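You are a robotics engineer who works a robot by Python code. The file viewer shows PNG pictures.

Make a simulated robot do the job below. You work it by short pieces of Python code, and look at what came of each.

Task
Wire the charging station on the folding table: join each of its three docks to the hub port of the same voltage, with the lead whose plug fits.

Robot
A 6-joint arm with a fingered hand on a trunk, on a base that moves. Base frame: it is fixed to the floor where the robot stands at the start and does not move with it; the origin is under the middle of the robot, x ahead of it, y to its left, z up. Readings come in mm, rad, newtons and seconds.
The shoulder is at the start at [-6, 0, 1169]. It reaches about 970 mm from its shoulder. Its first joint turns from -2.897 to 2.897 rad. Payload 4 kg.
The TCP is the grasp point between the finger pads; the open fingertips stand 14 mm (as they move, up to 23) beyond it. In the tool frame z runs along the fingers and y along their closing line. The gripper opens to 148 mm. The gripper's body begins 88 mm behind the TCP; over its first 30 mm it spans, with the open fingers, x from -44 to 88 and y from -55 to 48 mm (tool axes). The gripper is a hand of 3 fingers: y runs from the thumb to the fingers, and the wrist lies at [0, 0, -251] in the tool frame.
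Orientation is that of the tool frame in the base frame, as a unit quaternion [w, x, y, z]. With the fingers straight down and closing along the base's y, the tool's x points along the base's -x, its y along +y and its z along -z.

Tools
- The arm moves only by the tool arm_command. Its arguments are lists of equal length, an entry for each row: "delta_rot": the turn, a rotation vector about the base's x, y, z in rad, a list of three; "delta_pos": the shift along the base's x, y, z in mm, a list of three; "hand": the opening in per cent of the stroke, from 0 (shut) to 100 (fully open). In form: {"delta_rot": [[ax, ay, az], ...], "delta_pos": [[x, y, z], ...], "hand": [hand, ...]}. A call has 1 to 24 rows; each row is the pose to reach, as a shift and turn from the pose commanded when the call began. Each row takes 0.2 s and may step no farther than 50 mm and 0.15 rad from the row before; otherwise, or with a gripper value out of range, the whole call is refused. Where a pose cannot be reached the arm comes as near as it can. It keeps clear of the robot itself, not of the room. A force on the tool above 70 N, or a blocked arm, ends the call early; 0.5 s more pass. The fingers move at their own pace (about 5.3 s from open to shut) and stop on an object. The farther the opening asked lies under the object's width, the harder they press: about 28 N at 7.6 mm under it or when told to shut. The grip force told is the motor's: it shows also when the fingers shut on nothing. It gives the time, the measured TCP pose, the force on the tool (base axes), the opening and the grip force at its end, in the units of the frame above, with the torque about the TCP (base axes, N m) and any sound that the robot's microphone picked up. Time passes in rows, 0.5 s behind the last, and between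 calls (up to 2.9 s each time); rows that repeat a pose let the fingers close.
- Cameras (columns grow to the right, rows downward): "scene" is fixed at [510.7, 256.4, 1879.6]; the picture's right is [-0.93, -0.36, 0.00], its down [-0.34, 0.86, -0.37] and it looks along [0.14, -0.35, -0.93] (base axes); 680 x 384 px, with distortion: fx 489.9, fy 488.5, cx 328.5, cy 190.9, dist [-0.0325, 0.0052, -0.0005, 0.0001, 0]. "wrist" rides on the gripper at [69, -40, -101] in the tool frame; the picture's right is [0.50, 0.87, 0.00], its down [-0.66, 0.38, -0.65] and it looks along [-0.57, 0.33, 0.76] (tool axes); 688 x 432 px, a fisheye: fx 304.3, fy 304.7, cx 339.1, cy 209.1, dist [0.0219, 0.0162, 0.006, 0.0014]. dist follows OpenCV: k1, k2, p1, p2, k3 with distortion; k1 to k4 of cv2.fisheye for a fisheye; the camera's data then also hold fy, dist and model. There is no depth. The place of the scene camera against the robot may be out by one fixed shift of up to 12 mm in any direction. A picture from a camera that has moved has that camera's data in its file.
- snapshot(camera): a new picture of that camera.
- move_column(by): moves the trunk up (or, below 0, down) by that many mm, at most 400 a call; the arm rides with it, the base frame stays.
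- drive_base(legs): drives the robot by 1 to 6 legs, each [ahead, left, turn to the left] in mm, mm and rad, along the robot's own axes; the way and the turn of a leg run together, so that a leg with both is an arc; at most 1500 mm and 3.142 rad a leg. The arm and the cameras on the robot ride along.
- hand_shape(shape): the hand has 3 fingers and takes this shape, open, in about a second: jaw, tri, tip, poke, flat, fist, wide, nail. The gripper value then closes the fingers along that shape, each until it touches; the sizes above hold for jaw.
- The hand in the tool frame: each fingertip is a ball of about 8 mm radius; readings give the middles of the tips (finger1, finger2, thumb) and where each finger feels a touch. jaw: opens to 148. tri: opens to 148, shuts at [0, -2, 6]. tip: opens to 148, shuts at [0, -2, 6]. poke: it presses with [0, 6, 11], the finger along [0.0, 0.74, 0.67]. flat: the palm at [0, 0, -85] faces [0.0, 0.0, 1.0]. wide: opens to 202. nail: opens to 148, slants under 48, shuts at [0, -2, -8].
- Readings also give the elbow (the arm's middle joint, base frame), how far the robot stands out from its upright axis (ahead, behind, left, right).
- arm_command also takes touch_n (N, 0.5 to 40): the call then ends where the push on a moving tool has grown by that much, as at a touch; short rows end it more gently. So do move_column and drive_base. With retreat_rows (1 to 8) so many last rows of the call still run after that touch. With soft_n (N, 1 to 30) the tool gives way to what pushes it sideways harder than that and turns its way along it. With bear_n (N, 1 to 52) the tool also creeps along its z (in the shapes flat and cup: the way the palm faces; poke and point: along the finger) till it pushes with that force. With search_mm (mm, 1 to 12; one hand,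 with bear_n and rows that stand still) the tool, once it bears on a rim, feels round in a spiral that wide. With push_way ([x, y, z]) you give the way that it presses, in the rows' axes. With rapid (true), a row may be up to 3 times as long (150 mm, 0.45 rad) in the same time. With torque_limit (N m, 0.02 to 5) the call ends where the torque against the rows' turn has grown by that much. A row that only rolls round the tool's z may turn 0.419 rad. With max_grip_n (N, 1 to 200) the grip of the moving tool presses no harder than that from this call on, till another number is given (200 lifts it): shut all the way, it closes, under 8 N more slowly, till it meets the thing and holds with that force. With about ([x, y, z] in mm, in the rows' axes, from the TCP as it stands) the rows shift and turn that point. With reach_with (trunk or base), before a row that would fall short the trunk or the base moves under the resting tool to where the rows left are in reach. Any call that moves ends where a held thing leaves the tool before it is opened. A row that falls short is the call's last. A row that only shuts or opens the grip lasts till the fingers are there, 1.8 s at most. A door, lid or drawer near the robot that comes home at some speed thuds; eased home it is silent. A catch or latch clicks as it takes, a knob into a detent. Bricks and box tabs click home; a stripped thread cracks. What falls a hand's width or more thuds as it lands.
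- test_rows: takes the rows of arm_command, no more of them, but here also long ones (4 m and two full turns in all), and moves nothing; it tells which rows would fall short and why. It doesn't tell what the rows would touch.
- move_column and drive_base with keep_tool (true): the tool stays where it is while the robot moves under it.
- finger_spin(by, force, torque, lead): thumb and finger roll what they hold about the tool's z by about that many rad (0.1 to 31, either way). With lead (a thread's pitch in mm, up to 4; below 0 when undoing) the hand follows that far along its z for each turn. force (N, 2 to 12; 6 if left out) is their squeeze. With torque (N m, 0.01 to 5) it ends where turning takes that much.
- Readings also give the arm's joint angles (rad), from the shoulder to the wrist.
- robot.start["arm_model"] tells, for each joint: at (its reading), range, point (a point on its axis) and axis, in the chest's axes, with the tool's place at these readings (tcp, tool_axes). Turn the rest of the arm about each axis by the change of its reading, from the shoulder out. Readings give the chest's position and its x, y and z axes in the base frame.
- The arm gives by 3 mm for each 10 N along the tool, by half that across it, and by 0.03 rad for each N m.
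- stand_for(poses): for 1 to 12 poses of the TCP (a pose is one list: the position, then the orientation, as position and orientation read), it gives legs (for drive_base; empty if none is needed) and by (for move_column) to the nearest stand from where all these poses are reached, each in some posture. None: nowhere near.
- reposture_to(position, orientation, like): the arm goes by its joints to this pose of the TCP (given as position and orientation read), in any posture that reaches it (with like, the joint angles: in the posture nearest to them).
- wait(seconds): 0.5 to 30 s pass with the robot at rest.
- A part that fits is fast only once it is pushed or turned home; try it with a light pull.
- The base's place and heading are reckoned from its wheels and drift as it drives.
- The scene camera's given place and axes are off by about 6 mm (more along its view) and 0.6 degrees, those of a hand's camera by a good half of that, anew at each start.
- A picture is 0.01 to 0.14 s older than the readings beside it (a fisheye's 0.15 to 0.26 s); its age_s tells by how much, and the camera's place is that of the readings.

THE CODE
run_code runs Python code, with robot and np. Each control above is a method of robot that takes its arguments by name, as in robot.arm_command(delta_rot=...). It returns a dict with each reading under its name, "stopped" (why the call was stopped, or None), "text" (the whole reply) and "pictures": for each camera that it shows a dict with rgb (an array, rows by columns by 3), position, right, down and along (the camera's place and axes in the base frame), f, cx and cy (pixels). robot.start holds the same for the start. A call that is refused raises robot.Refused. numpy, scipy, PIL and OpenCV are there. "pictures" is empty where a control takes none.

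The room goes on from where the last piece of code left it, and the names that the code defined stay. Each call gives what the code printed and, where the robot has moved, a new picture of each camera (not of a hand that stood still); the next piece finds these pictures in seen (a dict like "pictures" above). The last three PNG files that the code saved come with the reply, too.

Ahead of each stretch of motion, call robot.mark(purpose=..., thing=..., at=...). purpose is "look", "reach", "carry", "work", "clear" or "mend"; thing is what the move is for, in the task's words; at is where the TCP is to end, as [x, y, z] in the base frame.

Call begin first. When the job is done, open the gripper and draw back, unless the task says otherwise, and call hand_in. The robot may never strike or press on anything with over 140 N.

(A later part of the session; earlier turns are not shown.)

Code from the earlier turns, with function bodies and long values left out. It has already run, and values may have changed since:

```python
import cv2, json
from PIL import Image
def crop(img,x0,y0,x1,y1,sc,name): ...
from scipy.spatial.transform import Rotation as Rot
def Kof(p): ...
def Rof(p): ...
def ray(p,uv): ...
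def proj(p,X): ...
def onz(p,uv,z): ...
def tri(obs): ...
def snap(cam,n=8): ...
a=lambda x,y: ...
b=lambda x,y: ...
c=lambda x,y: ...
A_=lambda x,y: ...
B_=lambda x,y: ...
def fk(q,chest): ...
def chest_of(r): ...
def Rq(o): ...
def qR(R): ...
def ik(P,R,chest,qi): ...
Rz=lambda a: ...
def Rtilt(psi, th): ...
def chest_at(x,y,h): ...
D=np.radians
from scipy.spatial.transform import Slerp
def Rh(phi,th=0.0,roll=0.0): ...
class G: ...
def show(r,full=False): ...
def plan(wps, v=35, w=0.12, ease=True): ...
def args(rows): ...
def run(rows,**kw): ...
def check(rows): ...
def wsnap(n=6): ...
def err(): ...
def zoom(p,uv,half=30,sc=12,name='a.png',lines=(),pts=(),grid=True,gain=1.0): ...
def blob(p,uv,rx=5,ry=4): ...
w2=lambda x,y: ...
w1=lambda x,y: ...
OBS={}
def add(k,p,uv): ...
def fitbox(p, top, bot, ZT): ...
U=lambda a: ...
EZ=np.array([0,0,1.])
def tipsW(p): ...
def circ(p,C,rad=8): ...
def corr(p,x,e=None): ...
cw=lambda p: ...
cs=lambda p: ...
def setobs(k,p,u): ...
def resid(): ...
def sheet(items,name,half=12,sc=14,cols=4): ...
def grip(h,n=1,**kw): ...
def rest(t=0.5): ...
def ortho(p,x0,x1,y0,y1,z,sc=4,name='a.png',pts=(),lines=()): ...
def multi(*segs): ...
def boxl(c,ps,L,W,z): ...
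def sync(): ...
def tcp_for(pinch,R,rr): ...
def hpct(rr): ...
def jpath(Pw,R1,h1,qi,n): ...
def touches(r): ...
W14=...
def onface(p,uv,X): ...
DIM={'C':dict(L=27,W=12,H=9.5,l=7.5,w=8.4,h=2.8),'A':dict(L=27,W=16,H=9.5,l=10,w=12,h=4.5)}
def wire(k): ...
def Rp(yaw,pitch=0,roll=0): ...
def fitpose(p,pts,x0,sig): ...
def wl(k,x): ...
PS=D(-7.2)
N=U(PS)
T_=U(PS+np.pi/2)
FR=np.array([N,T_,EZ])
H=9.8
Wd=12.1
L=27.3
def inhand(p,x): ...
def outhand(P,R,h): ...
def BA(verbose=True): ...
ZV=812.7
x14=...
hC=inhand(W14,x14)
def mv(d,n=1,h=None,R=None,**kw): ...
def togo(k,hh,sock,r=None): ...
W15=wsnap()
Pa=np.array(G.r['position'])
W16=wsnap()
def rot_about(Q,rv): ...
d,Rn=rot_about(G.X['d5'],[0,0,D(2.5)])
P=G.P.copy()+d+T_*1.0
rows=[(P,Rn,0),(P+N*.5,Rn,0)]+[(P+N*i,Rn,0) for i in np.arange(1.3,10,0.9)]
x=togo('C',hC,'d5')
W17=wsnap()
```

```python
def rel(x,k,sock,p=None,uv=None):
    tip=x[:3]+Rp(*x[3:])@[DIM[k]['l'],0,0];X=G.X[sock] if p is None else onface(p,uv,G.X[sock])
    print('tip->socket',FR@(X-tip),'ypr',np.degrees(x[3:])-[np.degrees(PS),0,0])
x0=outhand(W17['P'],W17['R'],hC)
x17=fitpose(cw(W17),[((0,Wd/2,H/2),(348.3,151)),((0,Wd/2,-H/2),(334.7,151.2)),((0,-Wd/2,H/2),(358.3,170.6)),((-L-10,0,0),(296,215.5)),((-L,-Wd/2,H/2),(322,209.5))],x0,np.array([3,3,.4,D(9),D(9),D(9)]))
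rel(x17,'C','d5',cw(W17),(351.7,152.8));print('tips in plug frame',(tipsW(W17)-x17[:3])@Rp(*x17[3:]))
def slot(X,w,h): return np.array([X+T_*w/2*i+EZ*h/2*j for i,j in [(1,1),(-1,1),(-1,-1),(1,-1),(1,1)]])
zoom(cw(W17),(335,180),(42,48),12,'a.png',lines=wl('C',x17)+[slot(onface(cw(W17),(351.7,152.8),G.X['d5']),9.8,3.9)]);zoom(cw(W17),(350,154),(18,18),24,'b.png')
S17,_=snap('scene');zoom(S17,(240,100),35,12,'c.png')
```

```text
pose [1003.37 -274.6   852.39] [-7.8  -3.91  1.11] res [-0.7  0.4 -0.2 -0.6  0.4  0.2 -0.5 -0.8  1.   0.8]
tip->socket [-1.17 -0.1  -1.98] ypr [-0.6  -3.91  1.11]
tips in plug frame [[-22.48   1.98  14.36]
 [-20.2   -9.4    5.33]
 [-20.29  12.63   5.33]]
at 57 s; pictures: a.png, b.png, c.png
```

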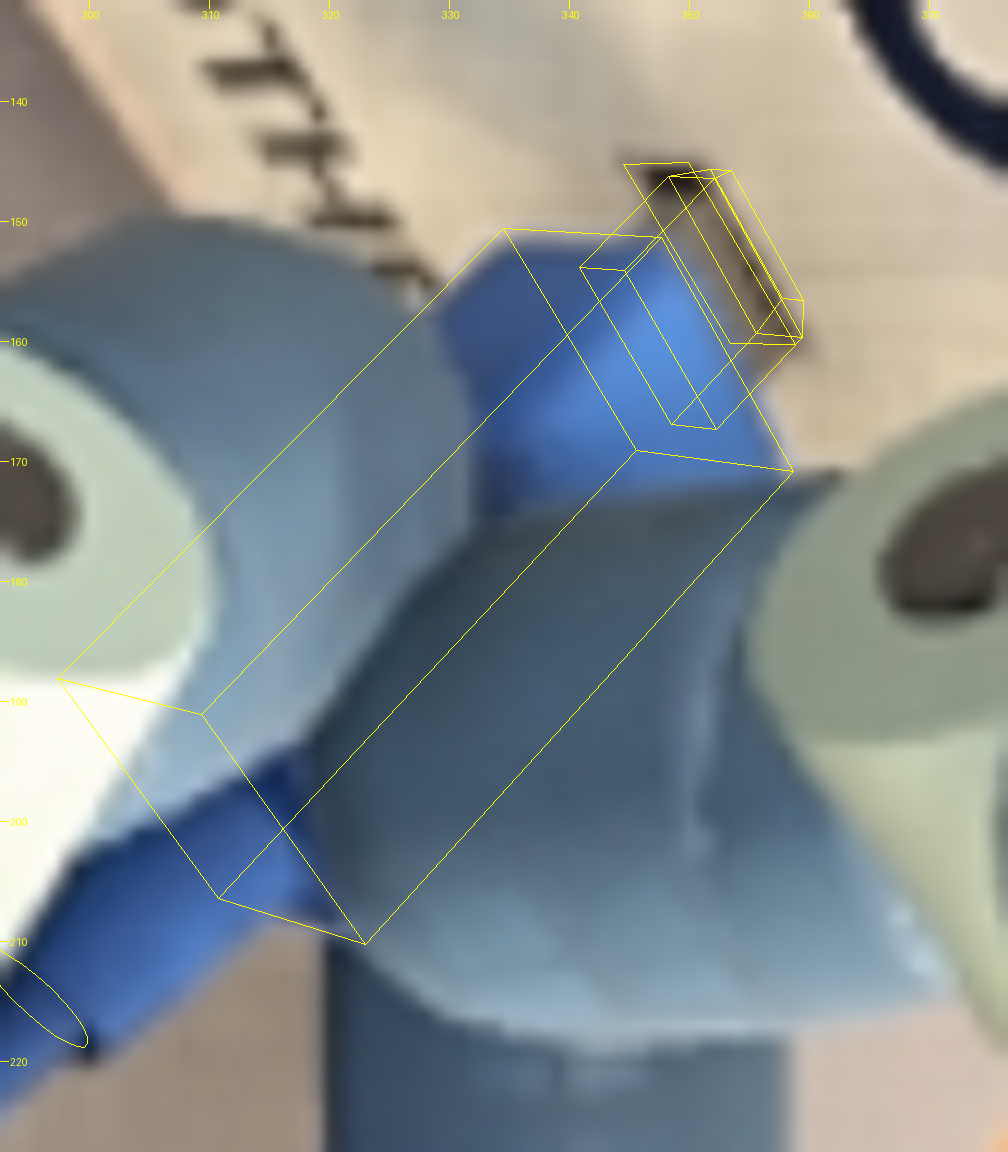

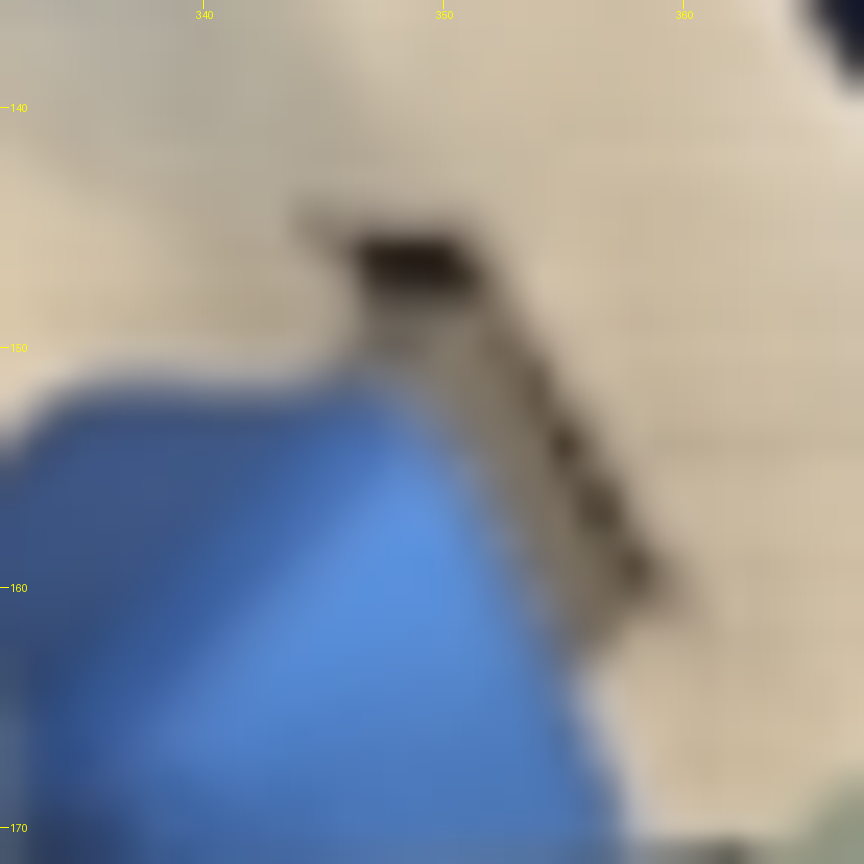

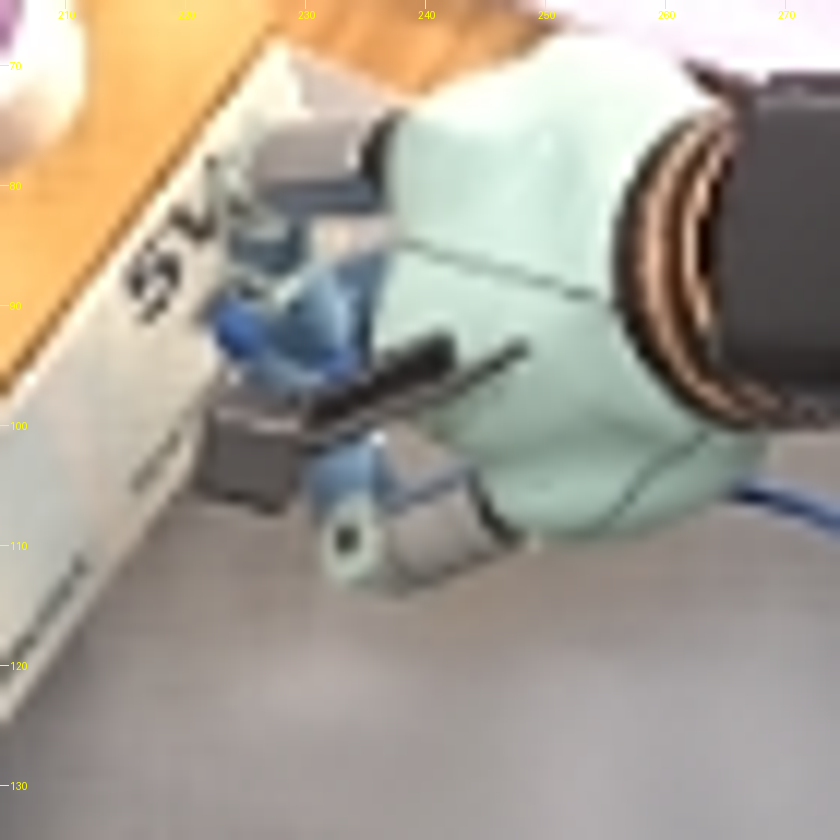

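```python
mv([-0.4,1.6,0],2);rest(1.0);show(G.r);x=togo('C',hC,'d5');print('moved',FR@(np.array(G.r['position'])-Pa))
W18=wsnap();zoom(cw(W18),(335,180),(42,48),12,'a.png');zoom(cw(W18),(350,154),(18,18),24,'b.png')
```

```text
time: 58.9
position: [984.2, -269.9, 866.3]
orientation: [0.127, 0.884, 0.196, 0.405]
wrist_force: [-2.5, -0.1, 1.2]
mean force: [-2.49, -0.18, 0.77]
torque: [0.04, 0.04, -0.03]
grip_width: 13.8
gripper_force: 14.9
fingertips: [[-1.9, -0.2, -1.7], [-12.1, 5.7, 4.8], [-0.3, -12.9, 5.3]]
touch: [[-3.1, -5.8, 5.1], [-8.6, 2.0, 5.2], [-2.9, -9.0, 4.1]]
joint angles: [0.597, 1.002, 0.0, 1.634, -0.88, -0.545, 1.534]
chest position: [326.7, 49.3, 1170.7]
to go [-2.83 -1.36 -1.41] ypr [ 2.34  1.71 -1.18] F [-2.45 -0.49  0.77]
moved [4.5  0.27 1.2 ]
at 59 s; pictures: scene, wrist, a.png, b.png
```

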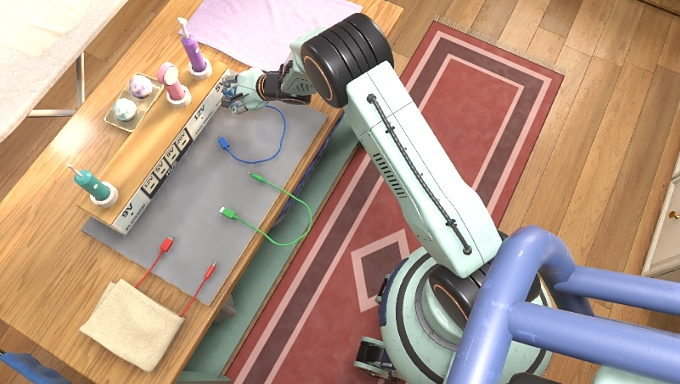

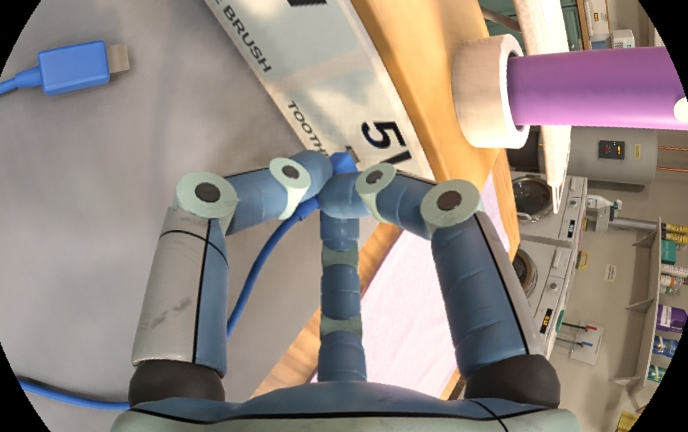

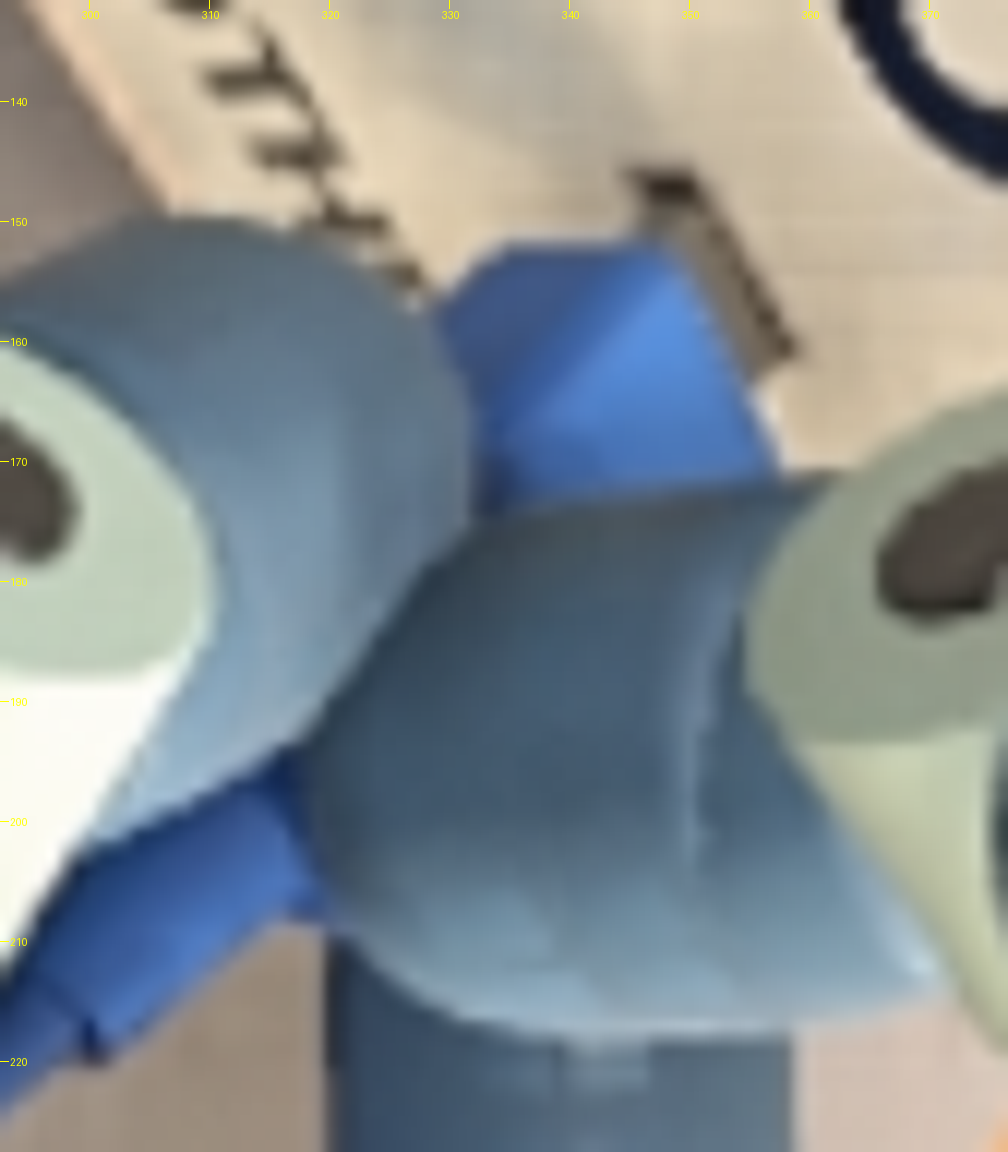

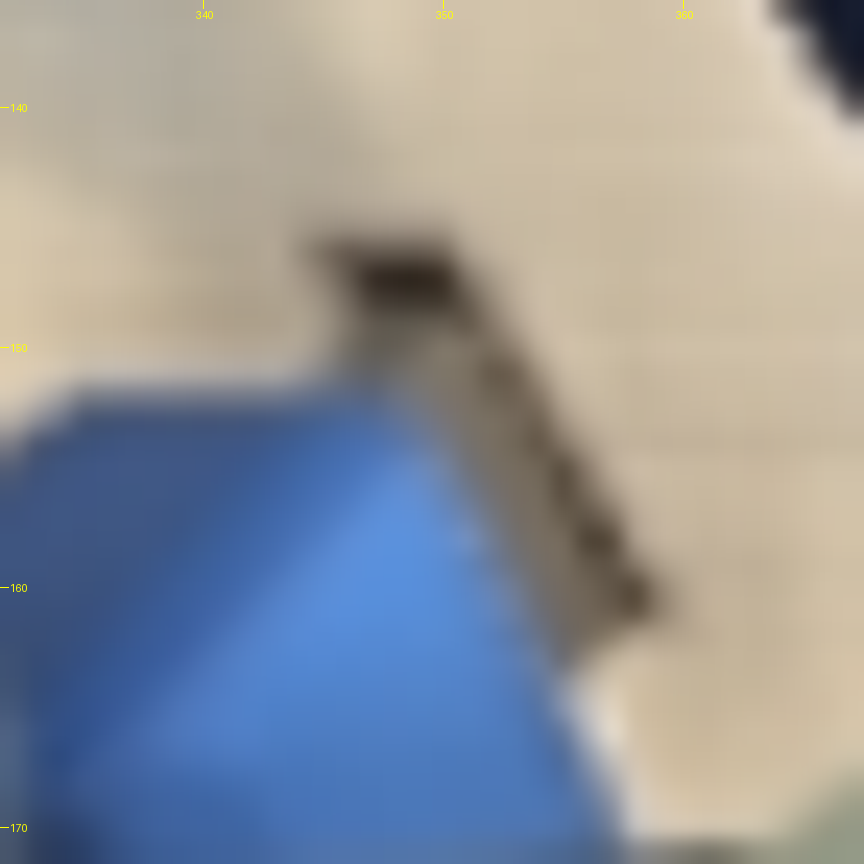

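```python
P=G.P.copy()+EZ*1.5+T_*0.3;R=G.R
rows=[(P,R,0),(P+N*.5,R,0)]+[(P+N*i,R,0) for i in np.arange(1.3,10,0.9)]
run(rows,touch_n=7,max_grip_n=20);rest();show(G.r);x=togo('C',hC,'d5');print('moved',FR@(np.array(G.r['position'])-Pa))
W19=wsnap();zoom(cw(W19),(335,180),(42,48),12,'a.png')
```

```text
STOPPED: stopped in row 10: the force on the tool changed by as much as was asked; the commanded pose now lies on the row's line, as far along as the tool got
time: 61.9
position: [986.1, -269.7, 866.2]
orientation: [0.126, 0.885, 0.198, 0.402]
wrist_force: [-3.4, -2.0, 0.6]
mean force: [-3.03, -0.78, 0.2]
torque: [-0.01, 0.01, 0.0]
grip_width: 13.8
gripper_force: 20.7
fingertips: [[-3.1, -2.0, -3.5], [-12.1, 6.9, 3.8], [-0.3, -12.9, 5.3]]
touch: [[-4.9, -6.3, 3.9], [-8.6, 2.3, 5.0], [-3.4, -8.8, 4.9]]
joint angles: [0.593, 1.0, 0.0, 1.623, -0.895, -0.534, 1.553]
chest position: [326.6, 49.2, 1170.7]
to go [-4.6  -1.87 -1.11] ypr [ 2.52  2.11 -1.25] F [-2.91 -1.15  0.2 ]
moved [6.36 0.7  1.1 ]
at 62 s; pictures: scene, wrist, a.png
```

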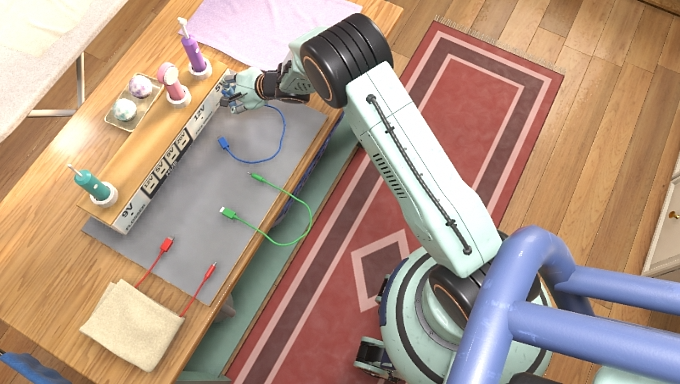

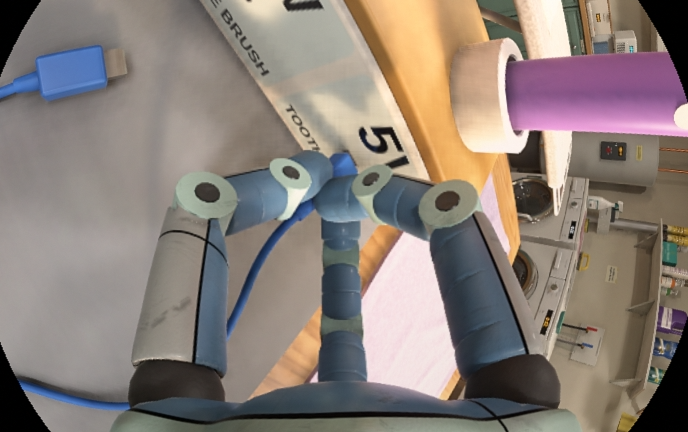

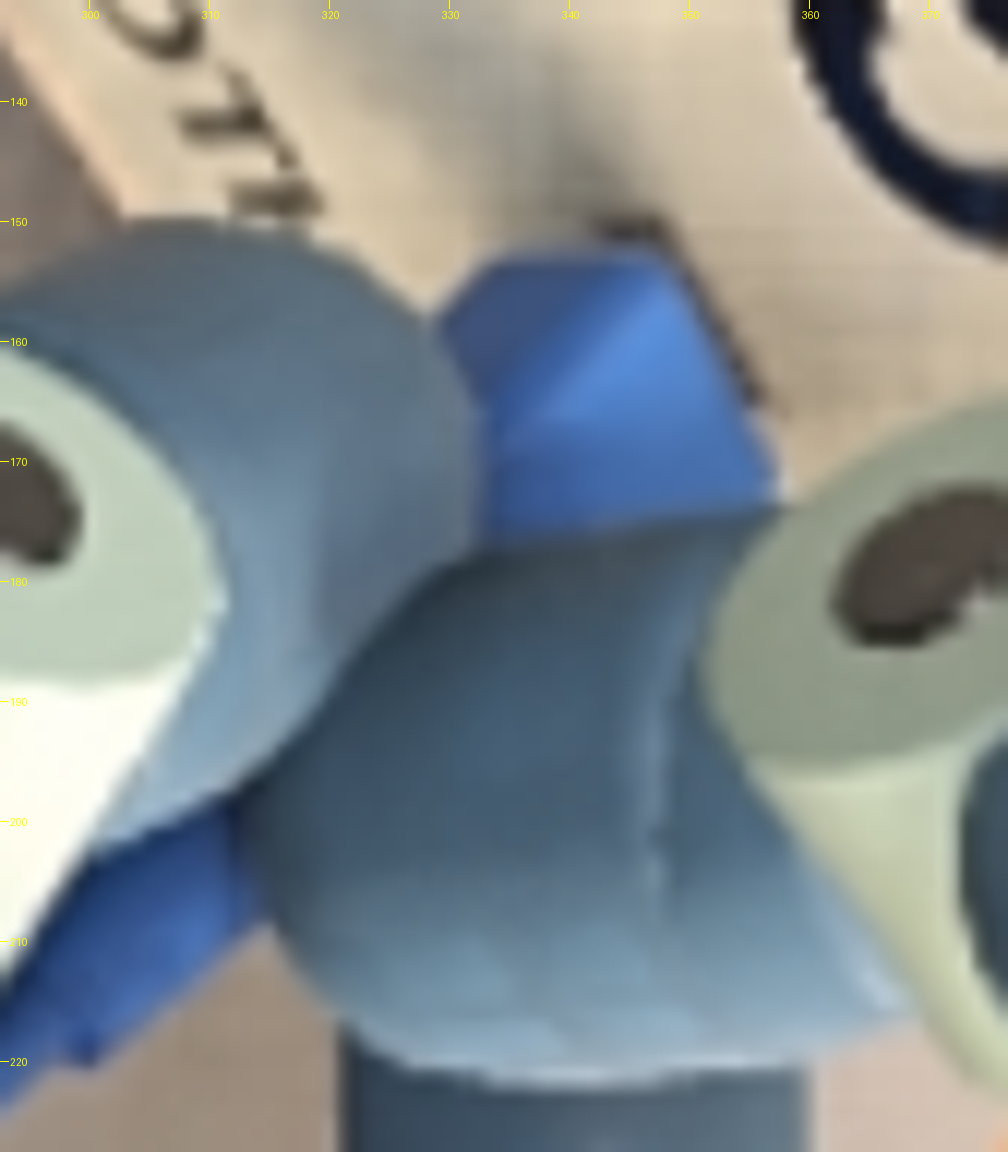

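```python
mv([12,-0.6,0],12,touch_n=15);show(G.r);rest();x=togo('C',hC,'d5');print('moved',FR@(np.array(G.r['position'])-Pa))
W20=wsnap();zoom(cw(W20),(335,170),(52,58),10,'a.png',lines=wl('C',np.r_[G.X['d5'],PS,0,0])[:6])
```

```text
time: 64.6
position: [991.5, -270.3, 867.1]
orientation: [0.124, 0.886, 0.199, 0.401]
wrist_force: [-16.2, 1.1, 1.8]
torque: [0.02, 0.12, 0.04]
grip_width: 14.6
gripper_force: 20.1
fingertips: [[-3.1, -2.0, -3.5], [-12.5, 6.0, 3.7], [-0.3, -12.9, 5.3]]
touch: [[-4.5, -5.3, 3.3], [-9.9, 2.2, 5.7], [-3.1, -8.5, 5.4]]
joint angles: [0.588, 1.009, 0.0, 1.595, -0.925, -0.511, 1.592]
joints allow a turn about the tool's z of: [1.396, -4.538]
chest position: [325.2, 49.6, 1172.5]
heard: snap
to go [-10.29  -2.01  -2.22] ypr [ 2.53  2.28 -1.17] F [-16.3   -2.18   2.5 ]
moved [12.09  0.82  2.3 ]
at 65 s; pictures: scene, wrist, a.png
```

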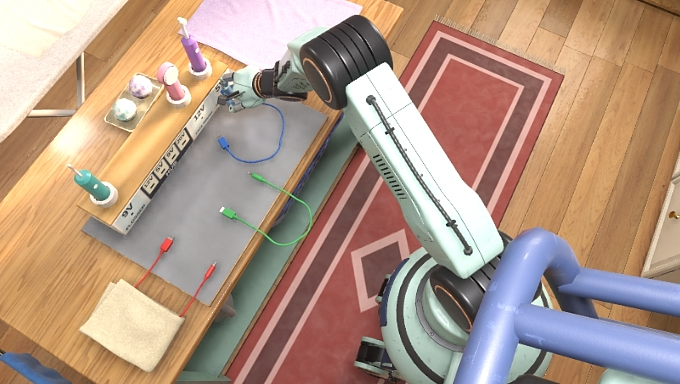

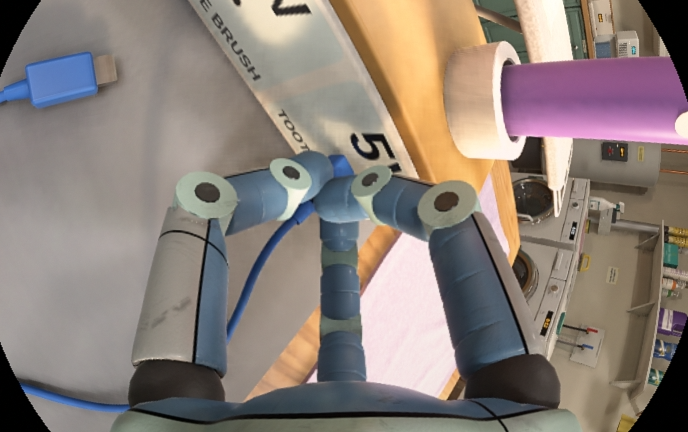

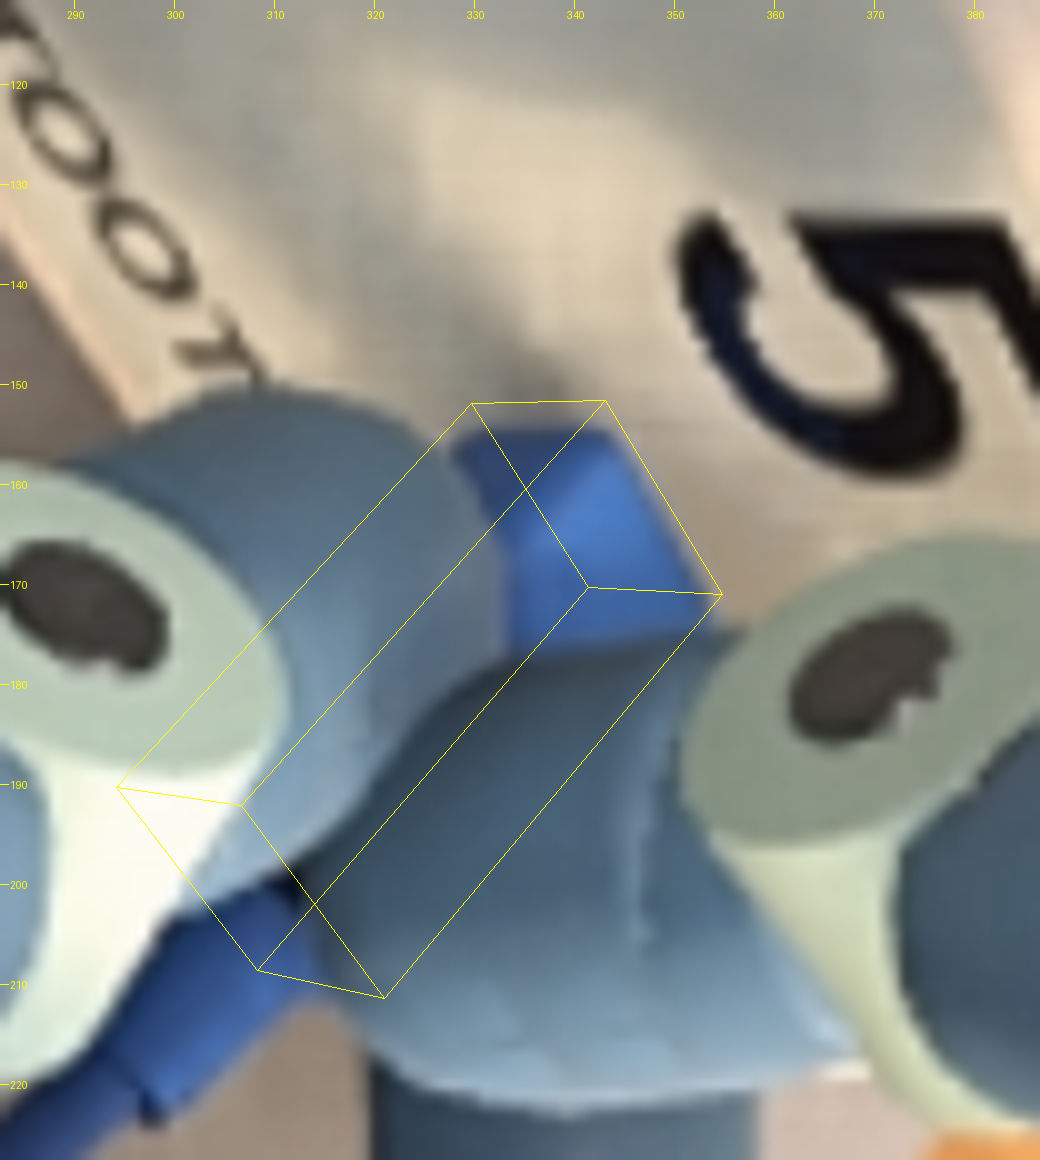

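```python
mv([-7.5,0,0],3);x=togo('C',hC,'d5')
mv([-3,0,0],4,touch_n=3);show(G.r);x=togo('C',hC,'d5')
W21=wsnap();zoom(cw(W21),(335,170),(52,58),10,'a.png',lines=wl('C',np.r_[G.X['d5'],PS,0,0])[:6])
```

```text
to go [-9.17 -1.06 -1.88] ypr [ 2.39  1.97 -1.27] F [-3.4  -1.03 -0.3 ]
STOPPED: stopped in row 4: the force on the tool changed by as much as was asked; the commanded pose now lies on the row's line, as far along as the tool got
time: 67.7
position: [989.7, -269.0, 866.3]
orientation: [0.126, 0.884, 0.198, 0.404]
wrist_force: [1.3, -0.4, -1.1]
torque: [0.02, 0.0, -0.04]
grip_width: 13.5
gripper_force: 17.8
fingertips: [[-2.4, 0.5, -2.7], [-11.6, 7.3, 3.4], [-0.5, -11.5, 4.3]]
touch: [-, [-9.1, 3.3, 4.9], [-3.0, -7.7, 5.3]]
joint angles: [0.592, 1.005, 0.0, 1.614, -0.902, -0.531, 1.562]
joints allow a turn about the tool's z of: [1.396, -4.538]
chest position: [327.1, 48.2, 1172.0]
stopped in row 4: the force on the tool changed by as much as was asked; the commanded pose now lies on the row's line, as far along as the tool got
to go [-8.14 -3.05 -1.33] ypr [ 2.57  1.86 -1.2 ] F [ 1.34 -0.23 -1.1 ]
at 68 s; pictures: scene, wrist, a.png
```

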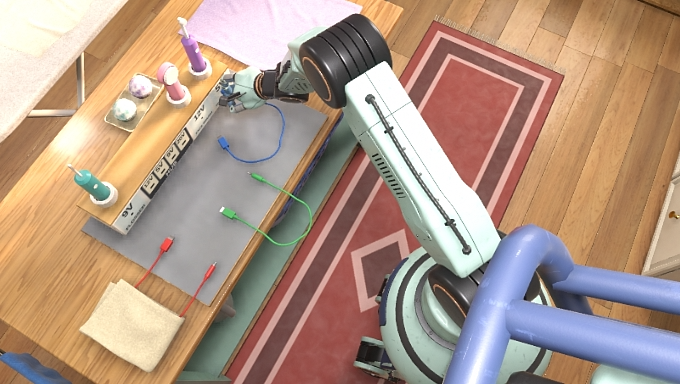

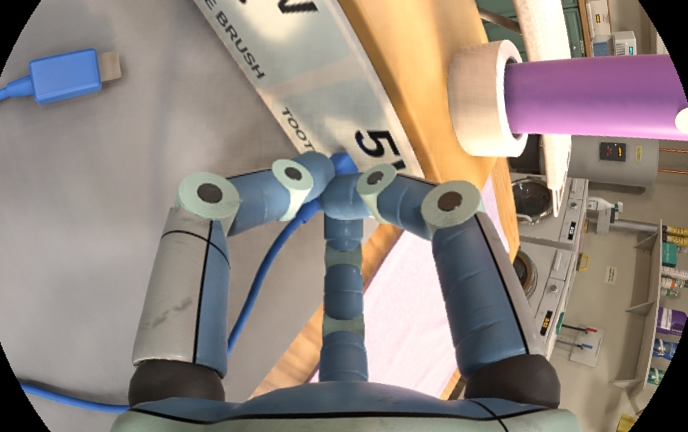

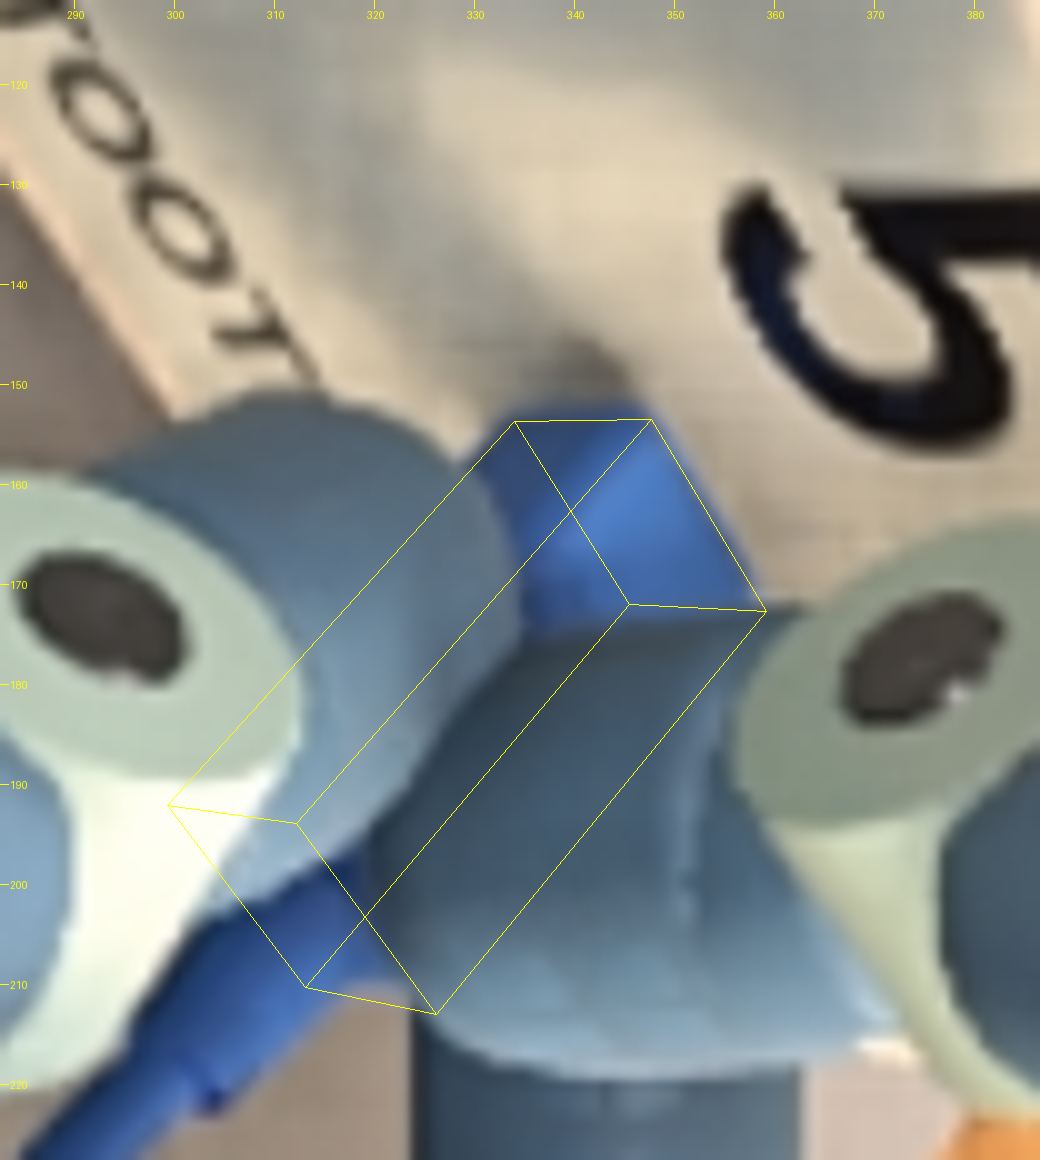

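```python
mm=lambda o:o/148*100
def release(o1,o2,back=22,up=12):
    P=G.P.copy();R=G.R
    return run([(P,R,mm(o1)),(P-N*2.5,R,mm(o1+3)),(P-N*9+EZ*2,R,mm(o2)),(P-N*back+EZ*up,R,mm(o2))])
robot.mark(purpose="clear",thing="blue lead's plug in the 5V dock",at=(G.P-N*28+EZ*18).tolist())
r=release(17,23,28,18);show(r)
W22=wsnap();zoom(cw(W22),(345,130),(52,58),10,'a.png',lines=wl('C',np.r_[G.X['d5'],PS,0,0])[:6])
o=ortho(cw(W22),900,1000,-210,-110,ZV+9.7,10,'b.png')
```

```text
time: 69.0
position: [961.5, -264.6, 886.1]
orientation: [0.126, 0.884, 0.199, 0.404]
wrist_force: [-0.3, -0.1, 0.5]
torque: [0.04, 0.03, -0.03]
grip_width: 20.7
gripper_force: 0.1
fingertips: [[12.4, 7.1, 4.6], [-15.5, 9.6, 4.7], [-0.1, -17.3, 5.4]]
joint angles: [0.62, 0.927, 0.0, 1.737, -0.881, -0.569, 1.51]
joints allow a turn about the tool's z of: [1.396, -4.538]
chest position: [326.6, 48.3, 1172.0]
at 69 s; pictures: scene, wrist, a.png, b.png
```

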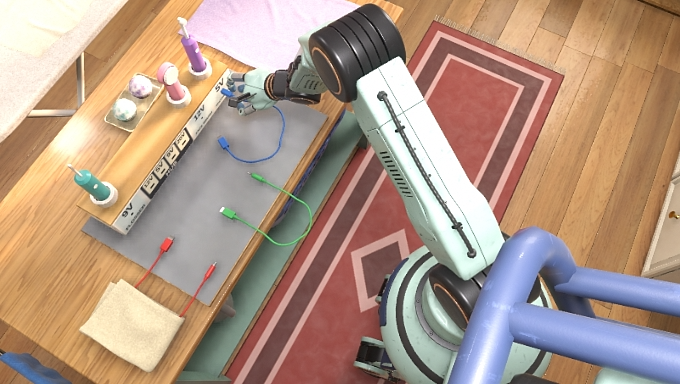

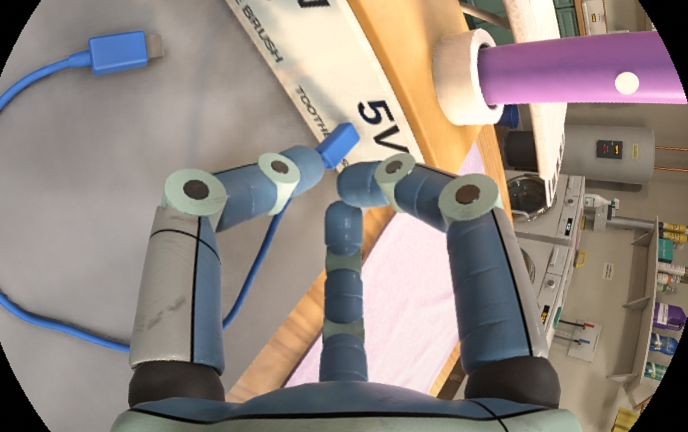

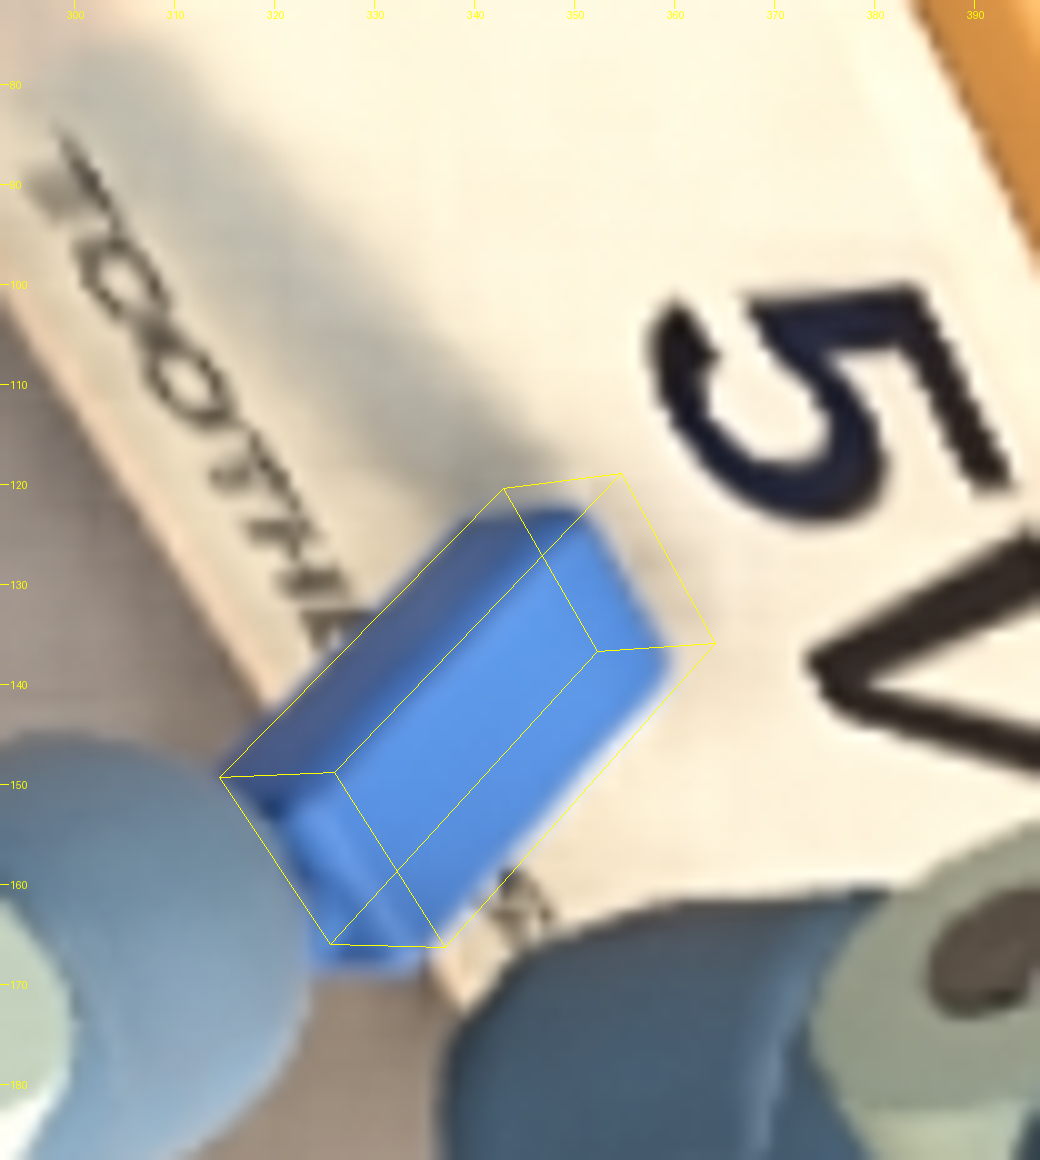

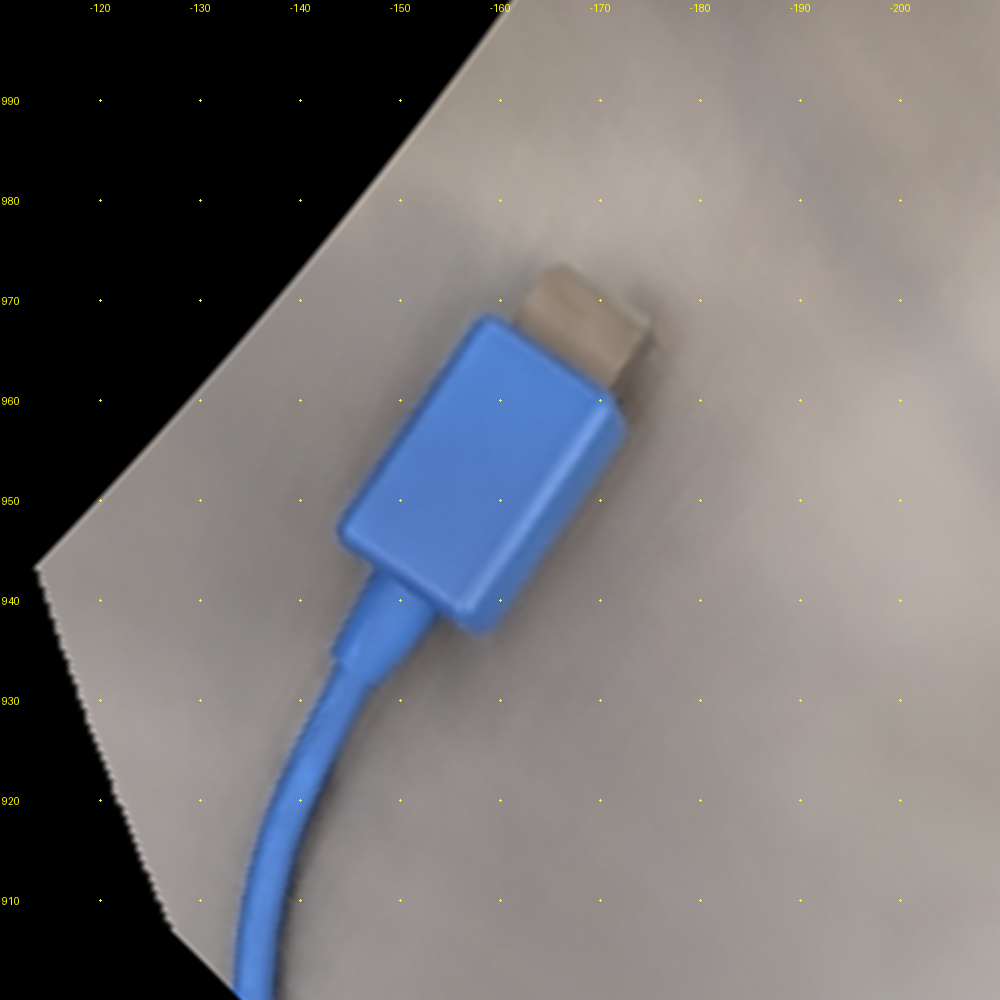

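```python
def faceimg(p,X,y0,y1,z0,z1,sc=10):
    ys=np.arange(y1,y0,-1/sc);zs=np.arange(z1,z0,-1/sc);YY,ZZ=np.meshgrid(ys,zs)
    uv=proj(p,X+YY.reshape(-1,1)*T_+ZZ.reshape(-1,1)*EZ).astype(np.float32).reshape(*YY.shape,2)
    return cv2.remap(p['rgb'],uv[...,0],uv[...,1],cv2.INTER_CUBIC)
def register(p,ref,sock,box,m=6):
    X=G.X[sock];u=[v for q,v in OBS[sock] if q is ref][0];Xr=onface(cw(ref),u,X)
    y0,y1,z0,z1=box
    t=faceimg(cw(ref),Xr,y0,y1,z0,z1).mean(2).astype(np.float32);im=faceimg(cw(p),X,y0-m,y1+m,z0-m,z1+m).mean(2).astype(np.float32)
    res=cv2.matchTemplate(im,t,cv2.TM_CCOEFF_NORMED);_,v,_,loc=cv2.minMaxLoc(res)
    dy,dz=m-loc[0]/10,m-loc[1]/10;print('register',round(v,2),round(dy,1),round(dz,1))
    q=cw(p);q['position']=q['position']-dy*T_-dz*EZ;return q
ims=[]
for Wk,u in [(W20,(342,160)),(W21,(345,160)),(W22,(348,130))]:
    q=register(Wk,W14,'d5',(-2,22,8,30));zoom(q,u,20,11,None,lines=wl('C',np.r_[G.X['d5'],PS,0,0])[:6]);ims.append(np.array(G.im))
Image.fromarray(np.hstack(ims)).save('a.png')
o=ortho(cw(W19),900,1000,-210,-110,ZV+9.7,10,'b.png')
```

```text
register 0.96 -1.3 -0.6
register 0.97 1.2 0.7
register 0.99 -1.4 -3.3
at 69 s; pictures: a.png, b.png
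```

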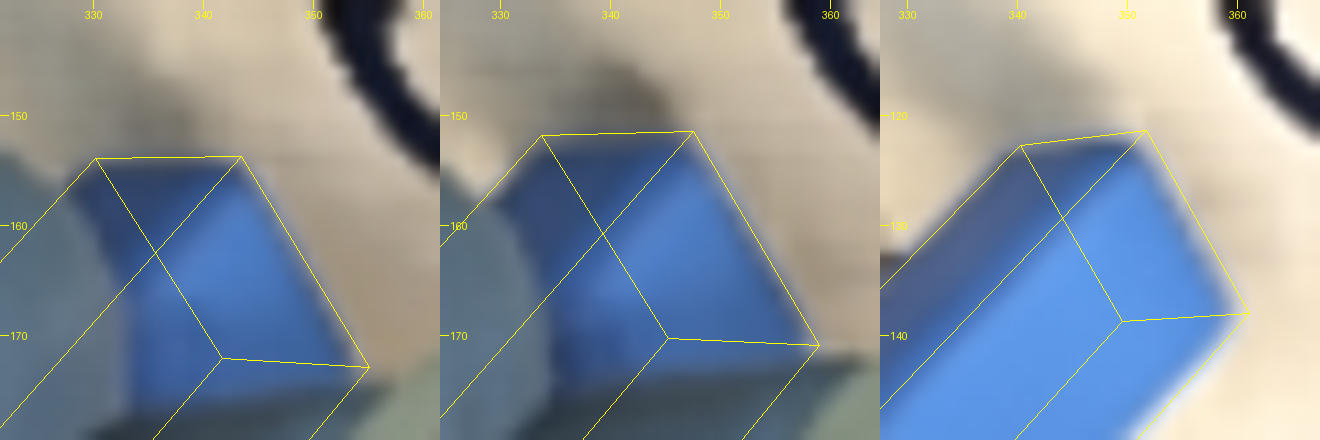

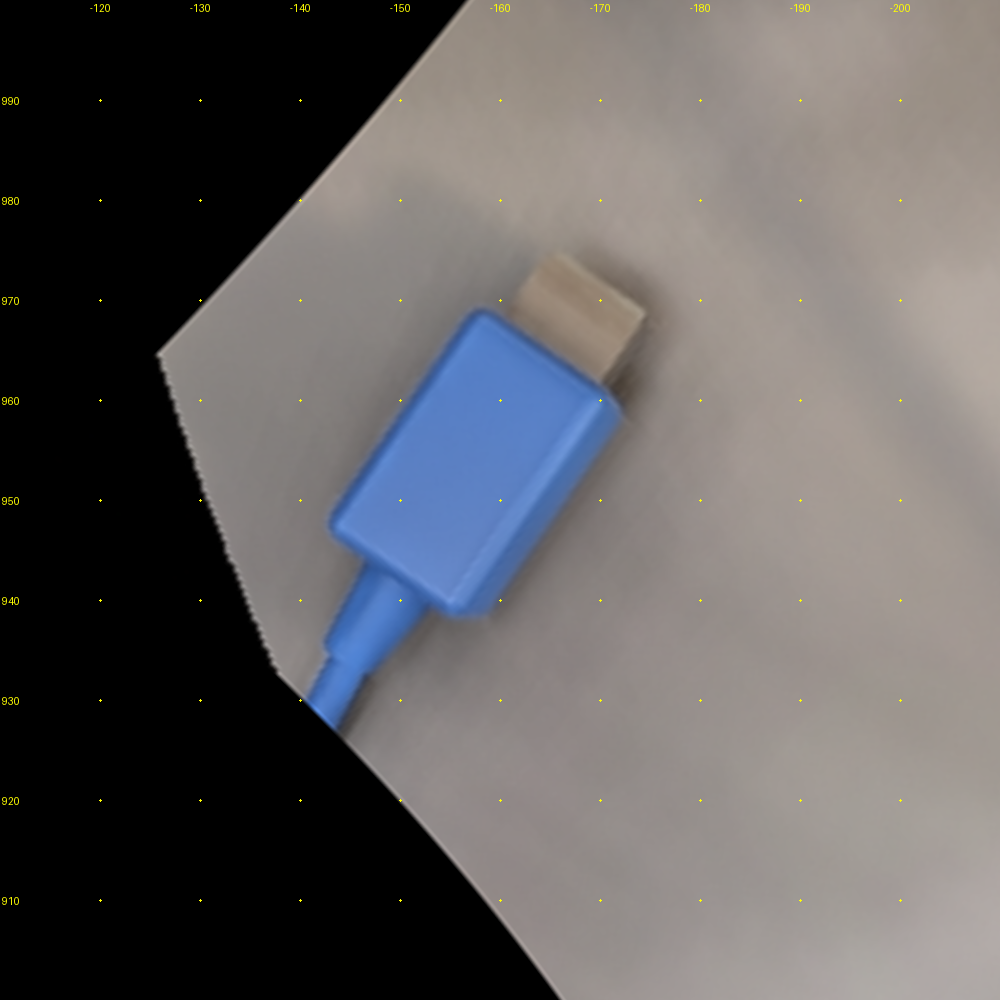

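```python
TH=D(52);ZF=822.3
def pinch_pose(c,ps,rc,back=7.3,th=None):
    R=Rh(ps,th or TH);return tcp_for(np.array([c[0],c[1],ZF])-U(ps)*back,R,rc),R
cA=np.array([954,-156.8,0]);psA=D(-34.7)
Pf,R1=pinch_pose(cA,psA,15.6);f=U(psA)
robot.mark(purpose="reach",thing="blue lead's hub plug",at=Pf.tolist())
rows=plan([([945,-225,886],Rh(D(-14),TH),mm(26)),([935,-165,865],Rh(D(-29),TH),mm(27)),(Pf-f*13+EZ*16,R1,mm(27))],v=22,w=.08)
print(check(rows)[[0,-1]])
run(rows);rest();show(G.r);err()
W23=wsnap();o=ortho(cw(W23),905,995,-205,-105,ZV+9.7,10,'a.png',pts=tipsW(W23),lines=[boxl(cA,psA,27,16,0)])
```

```text
[[ 0.57  0.9   1.83 -0.64 -0.6   1.36  0.  ]
 [ 0.19  0.94  1.98  0.47 -0.77  0.98  0.  ]]
time: 71.5
position: [937.4, -144.7, 847.3]
orientation: [0.231, 0.899, -0.037, 0.371]
wrist_force: [-0.1, 0.5, -0.4]
mean force: [0.12, 0.03, 0.04]
torque: [0.0, 0.0, -0.02]
grip_width: 26.4
gripper_force: 0.0
fingertips: [[18.4, 9.1, 6.1], [-18.4, 11.0, 5.5], [0.3, -20.9, 6.1]]
joint angles: [0.192, 0.939, 0.0, 1.99, 0.45, -0.766, 0.988]
chest position: [326.8, 48.2, 1172.0]
err pos [ 0.03  0.59 -0.84] rot deg [ 0.4  -0.05  0.16]
at 71 s; pictures: scene, wrist, a.png
```

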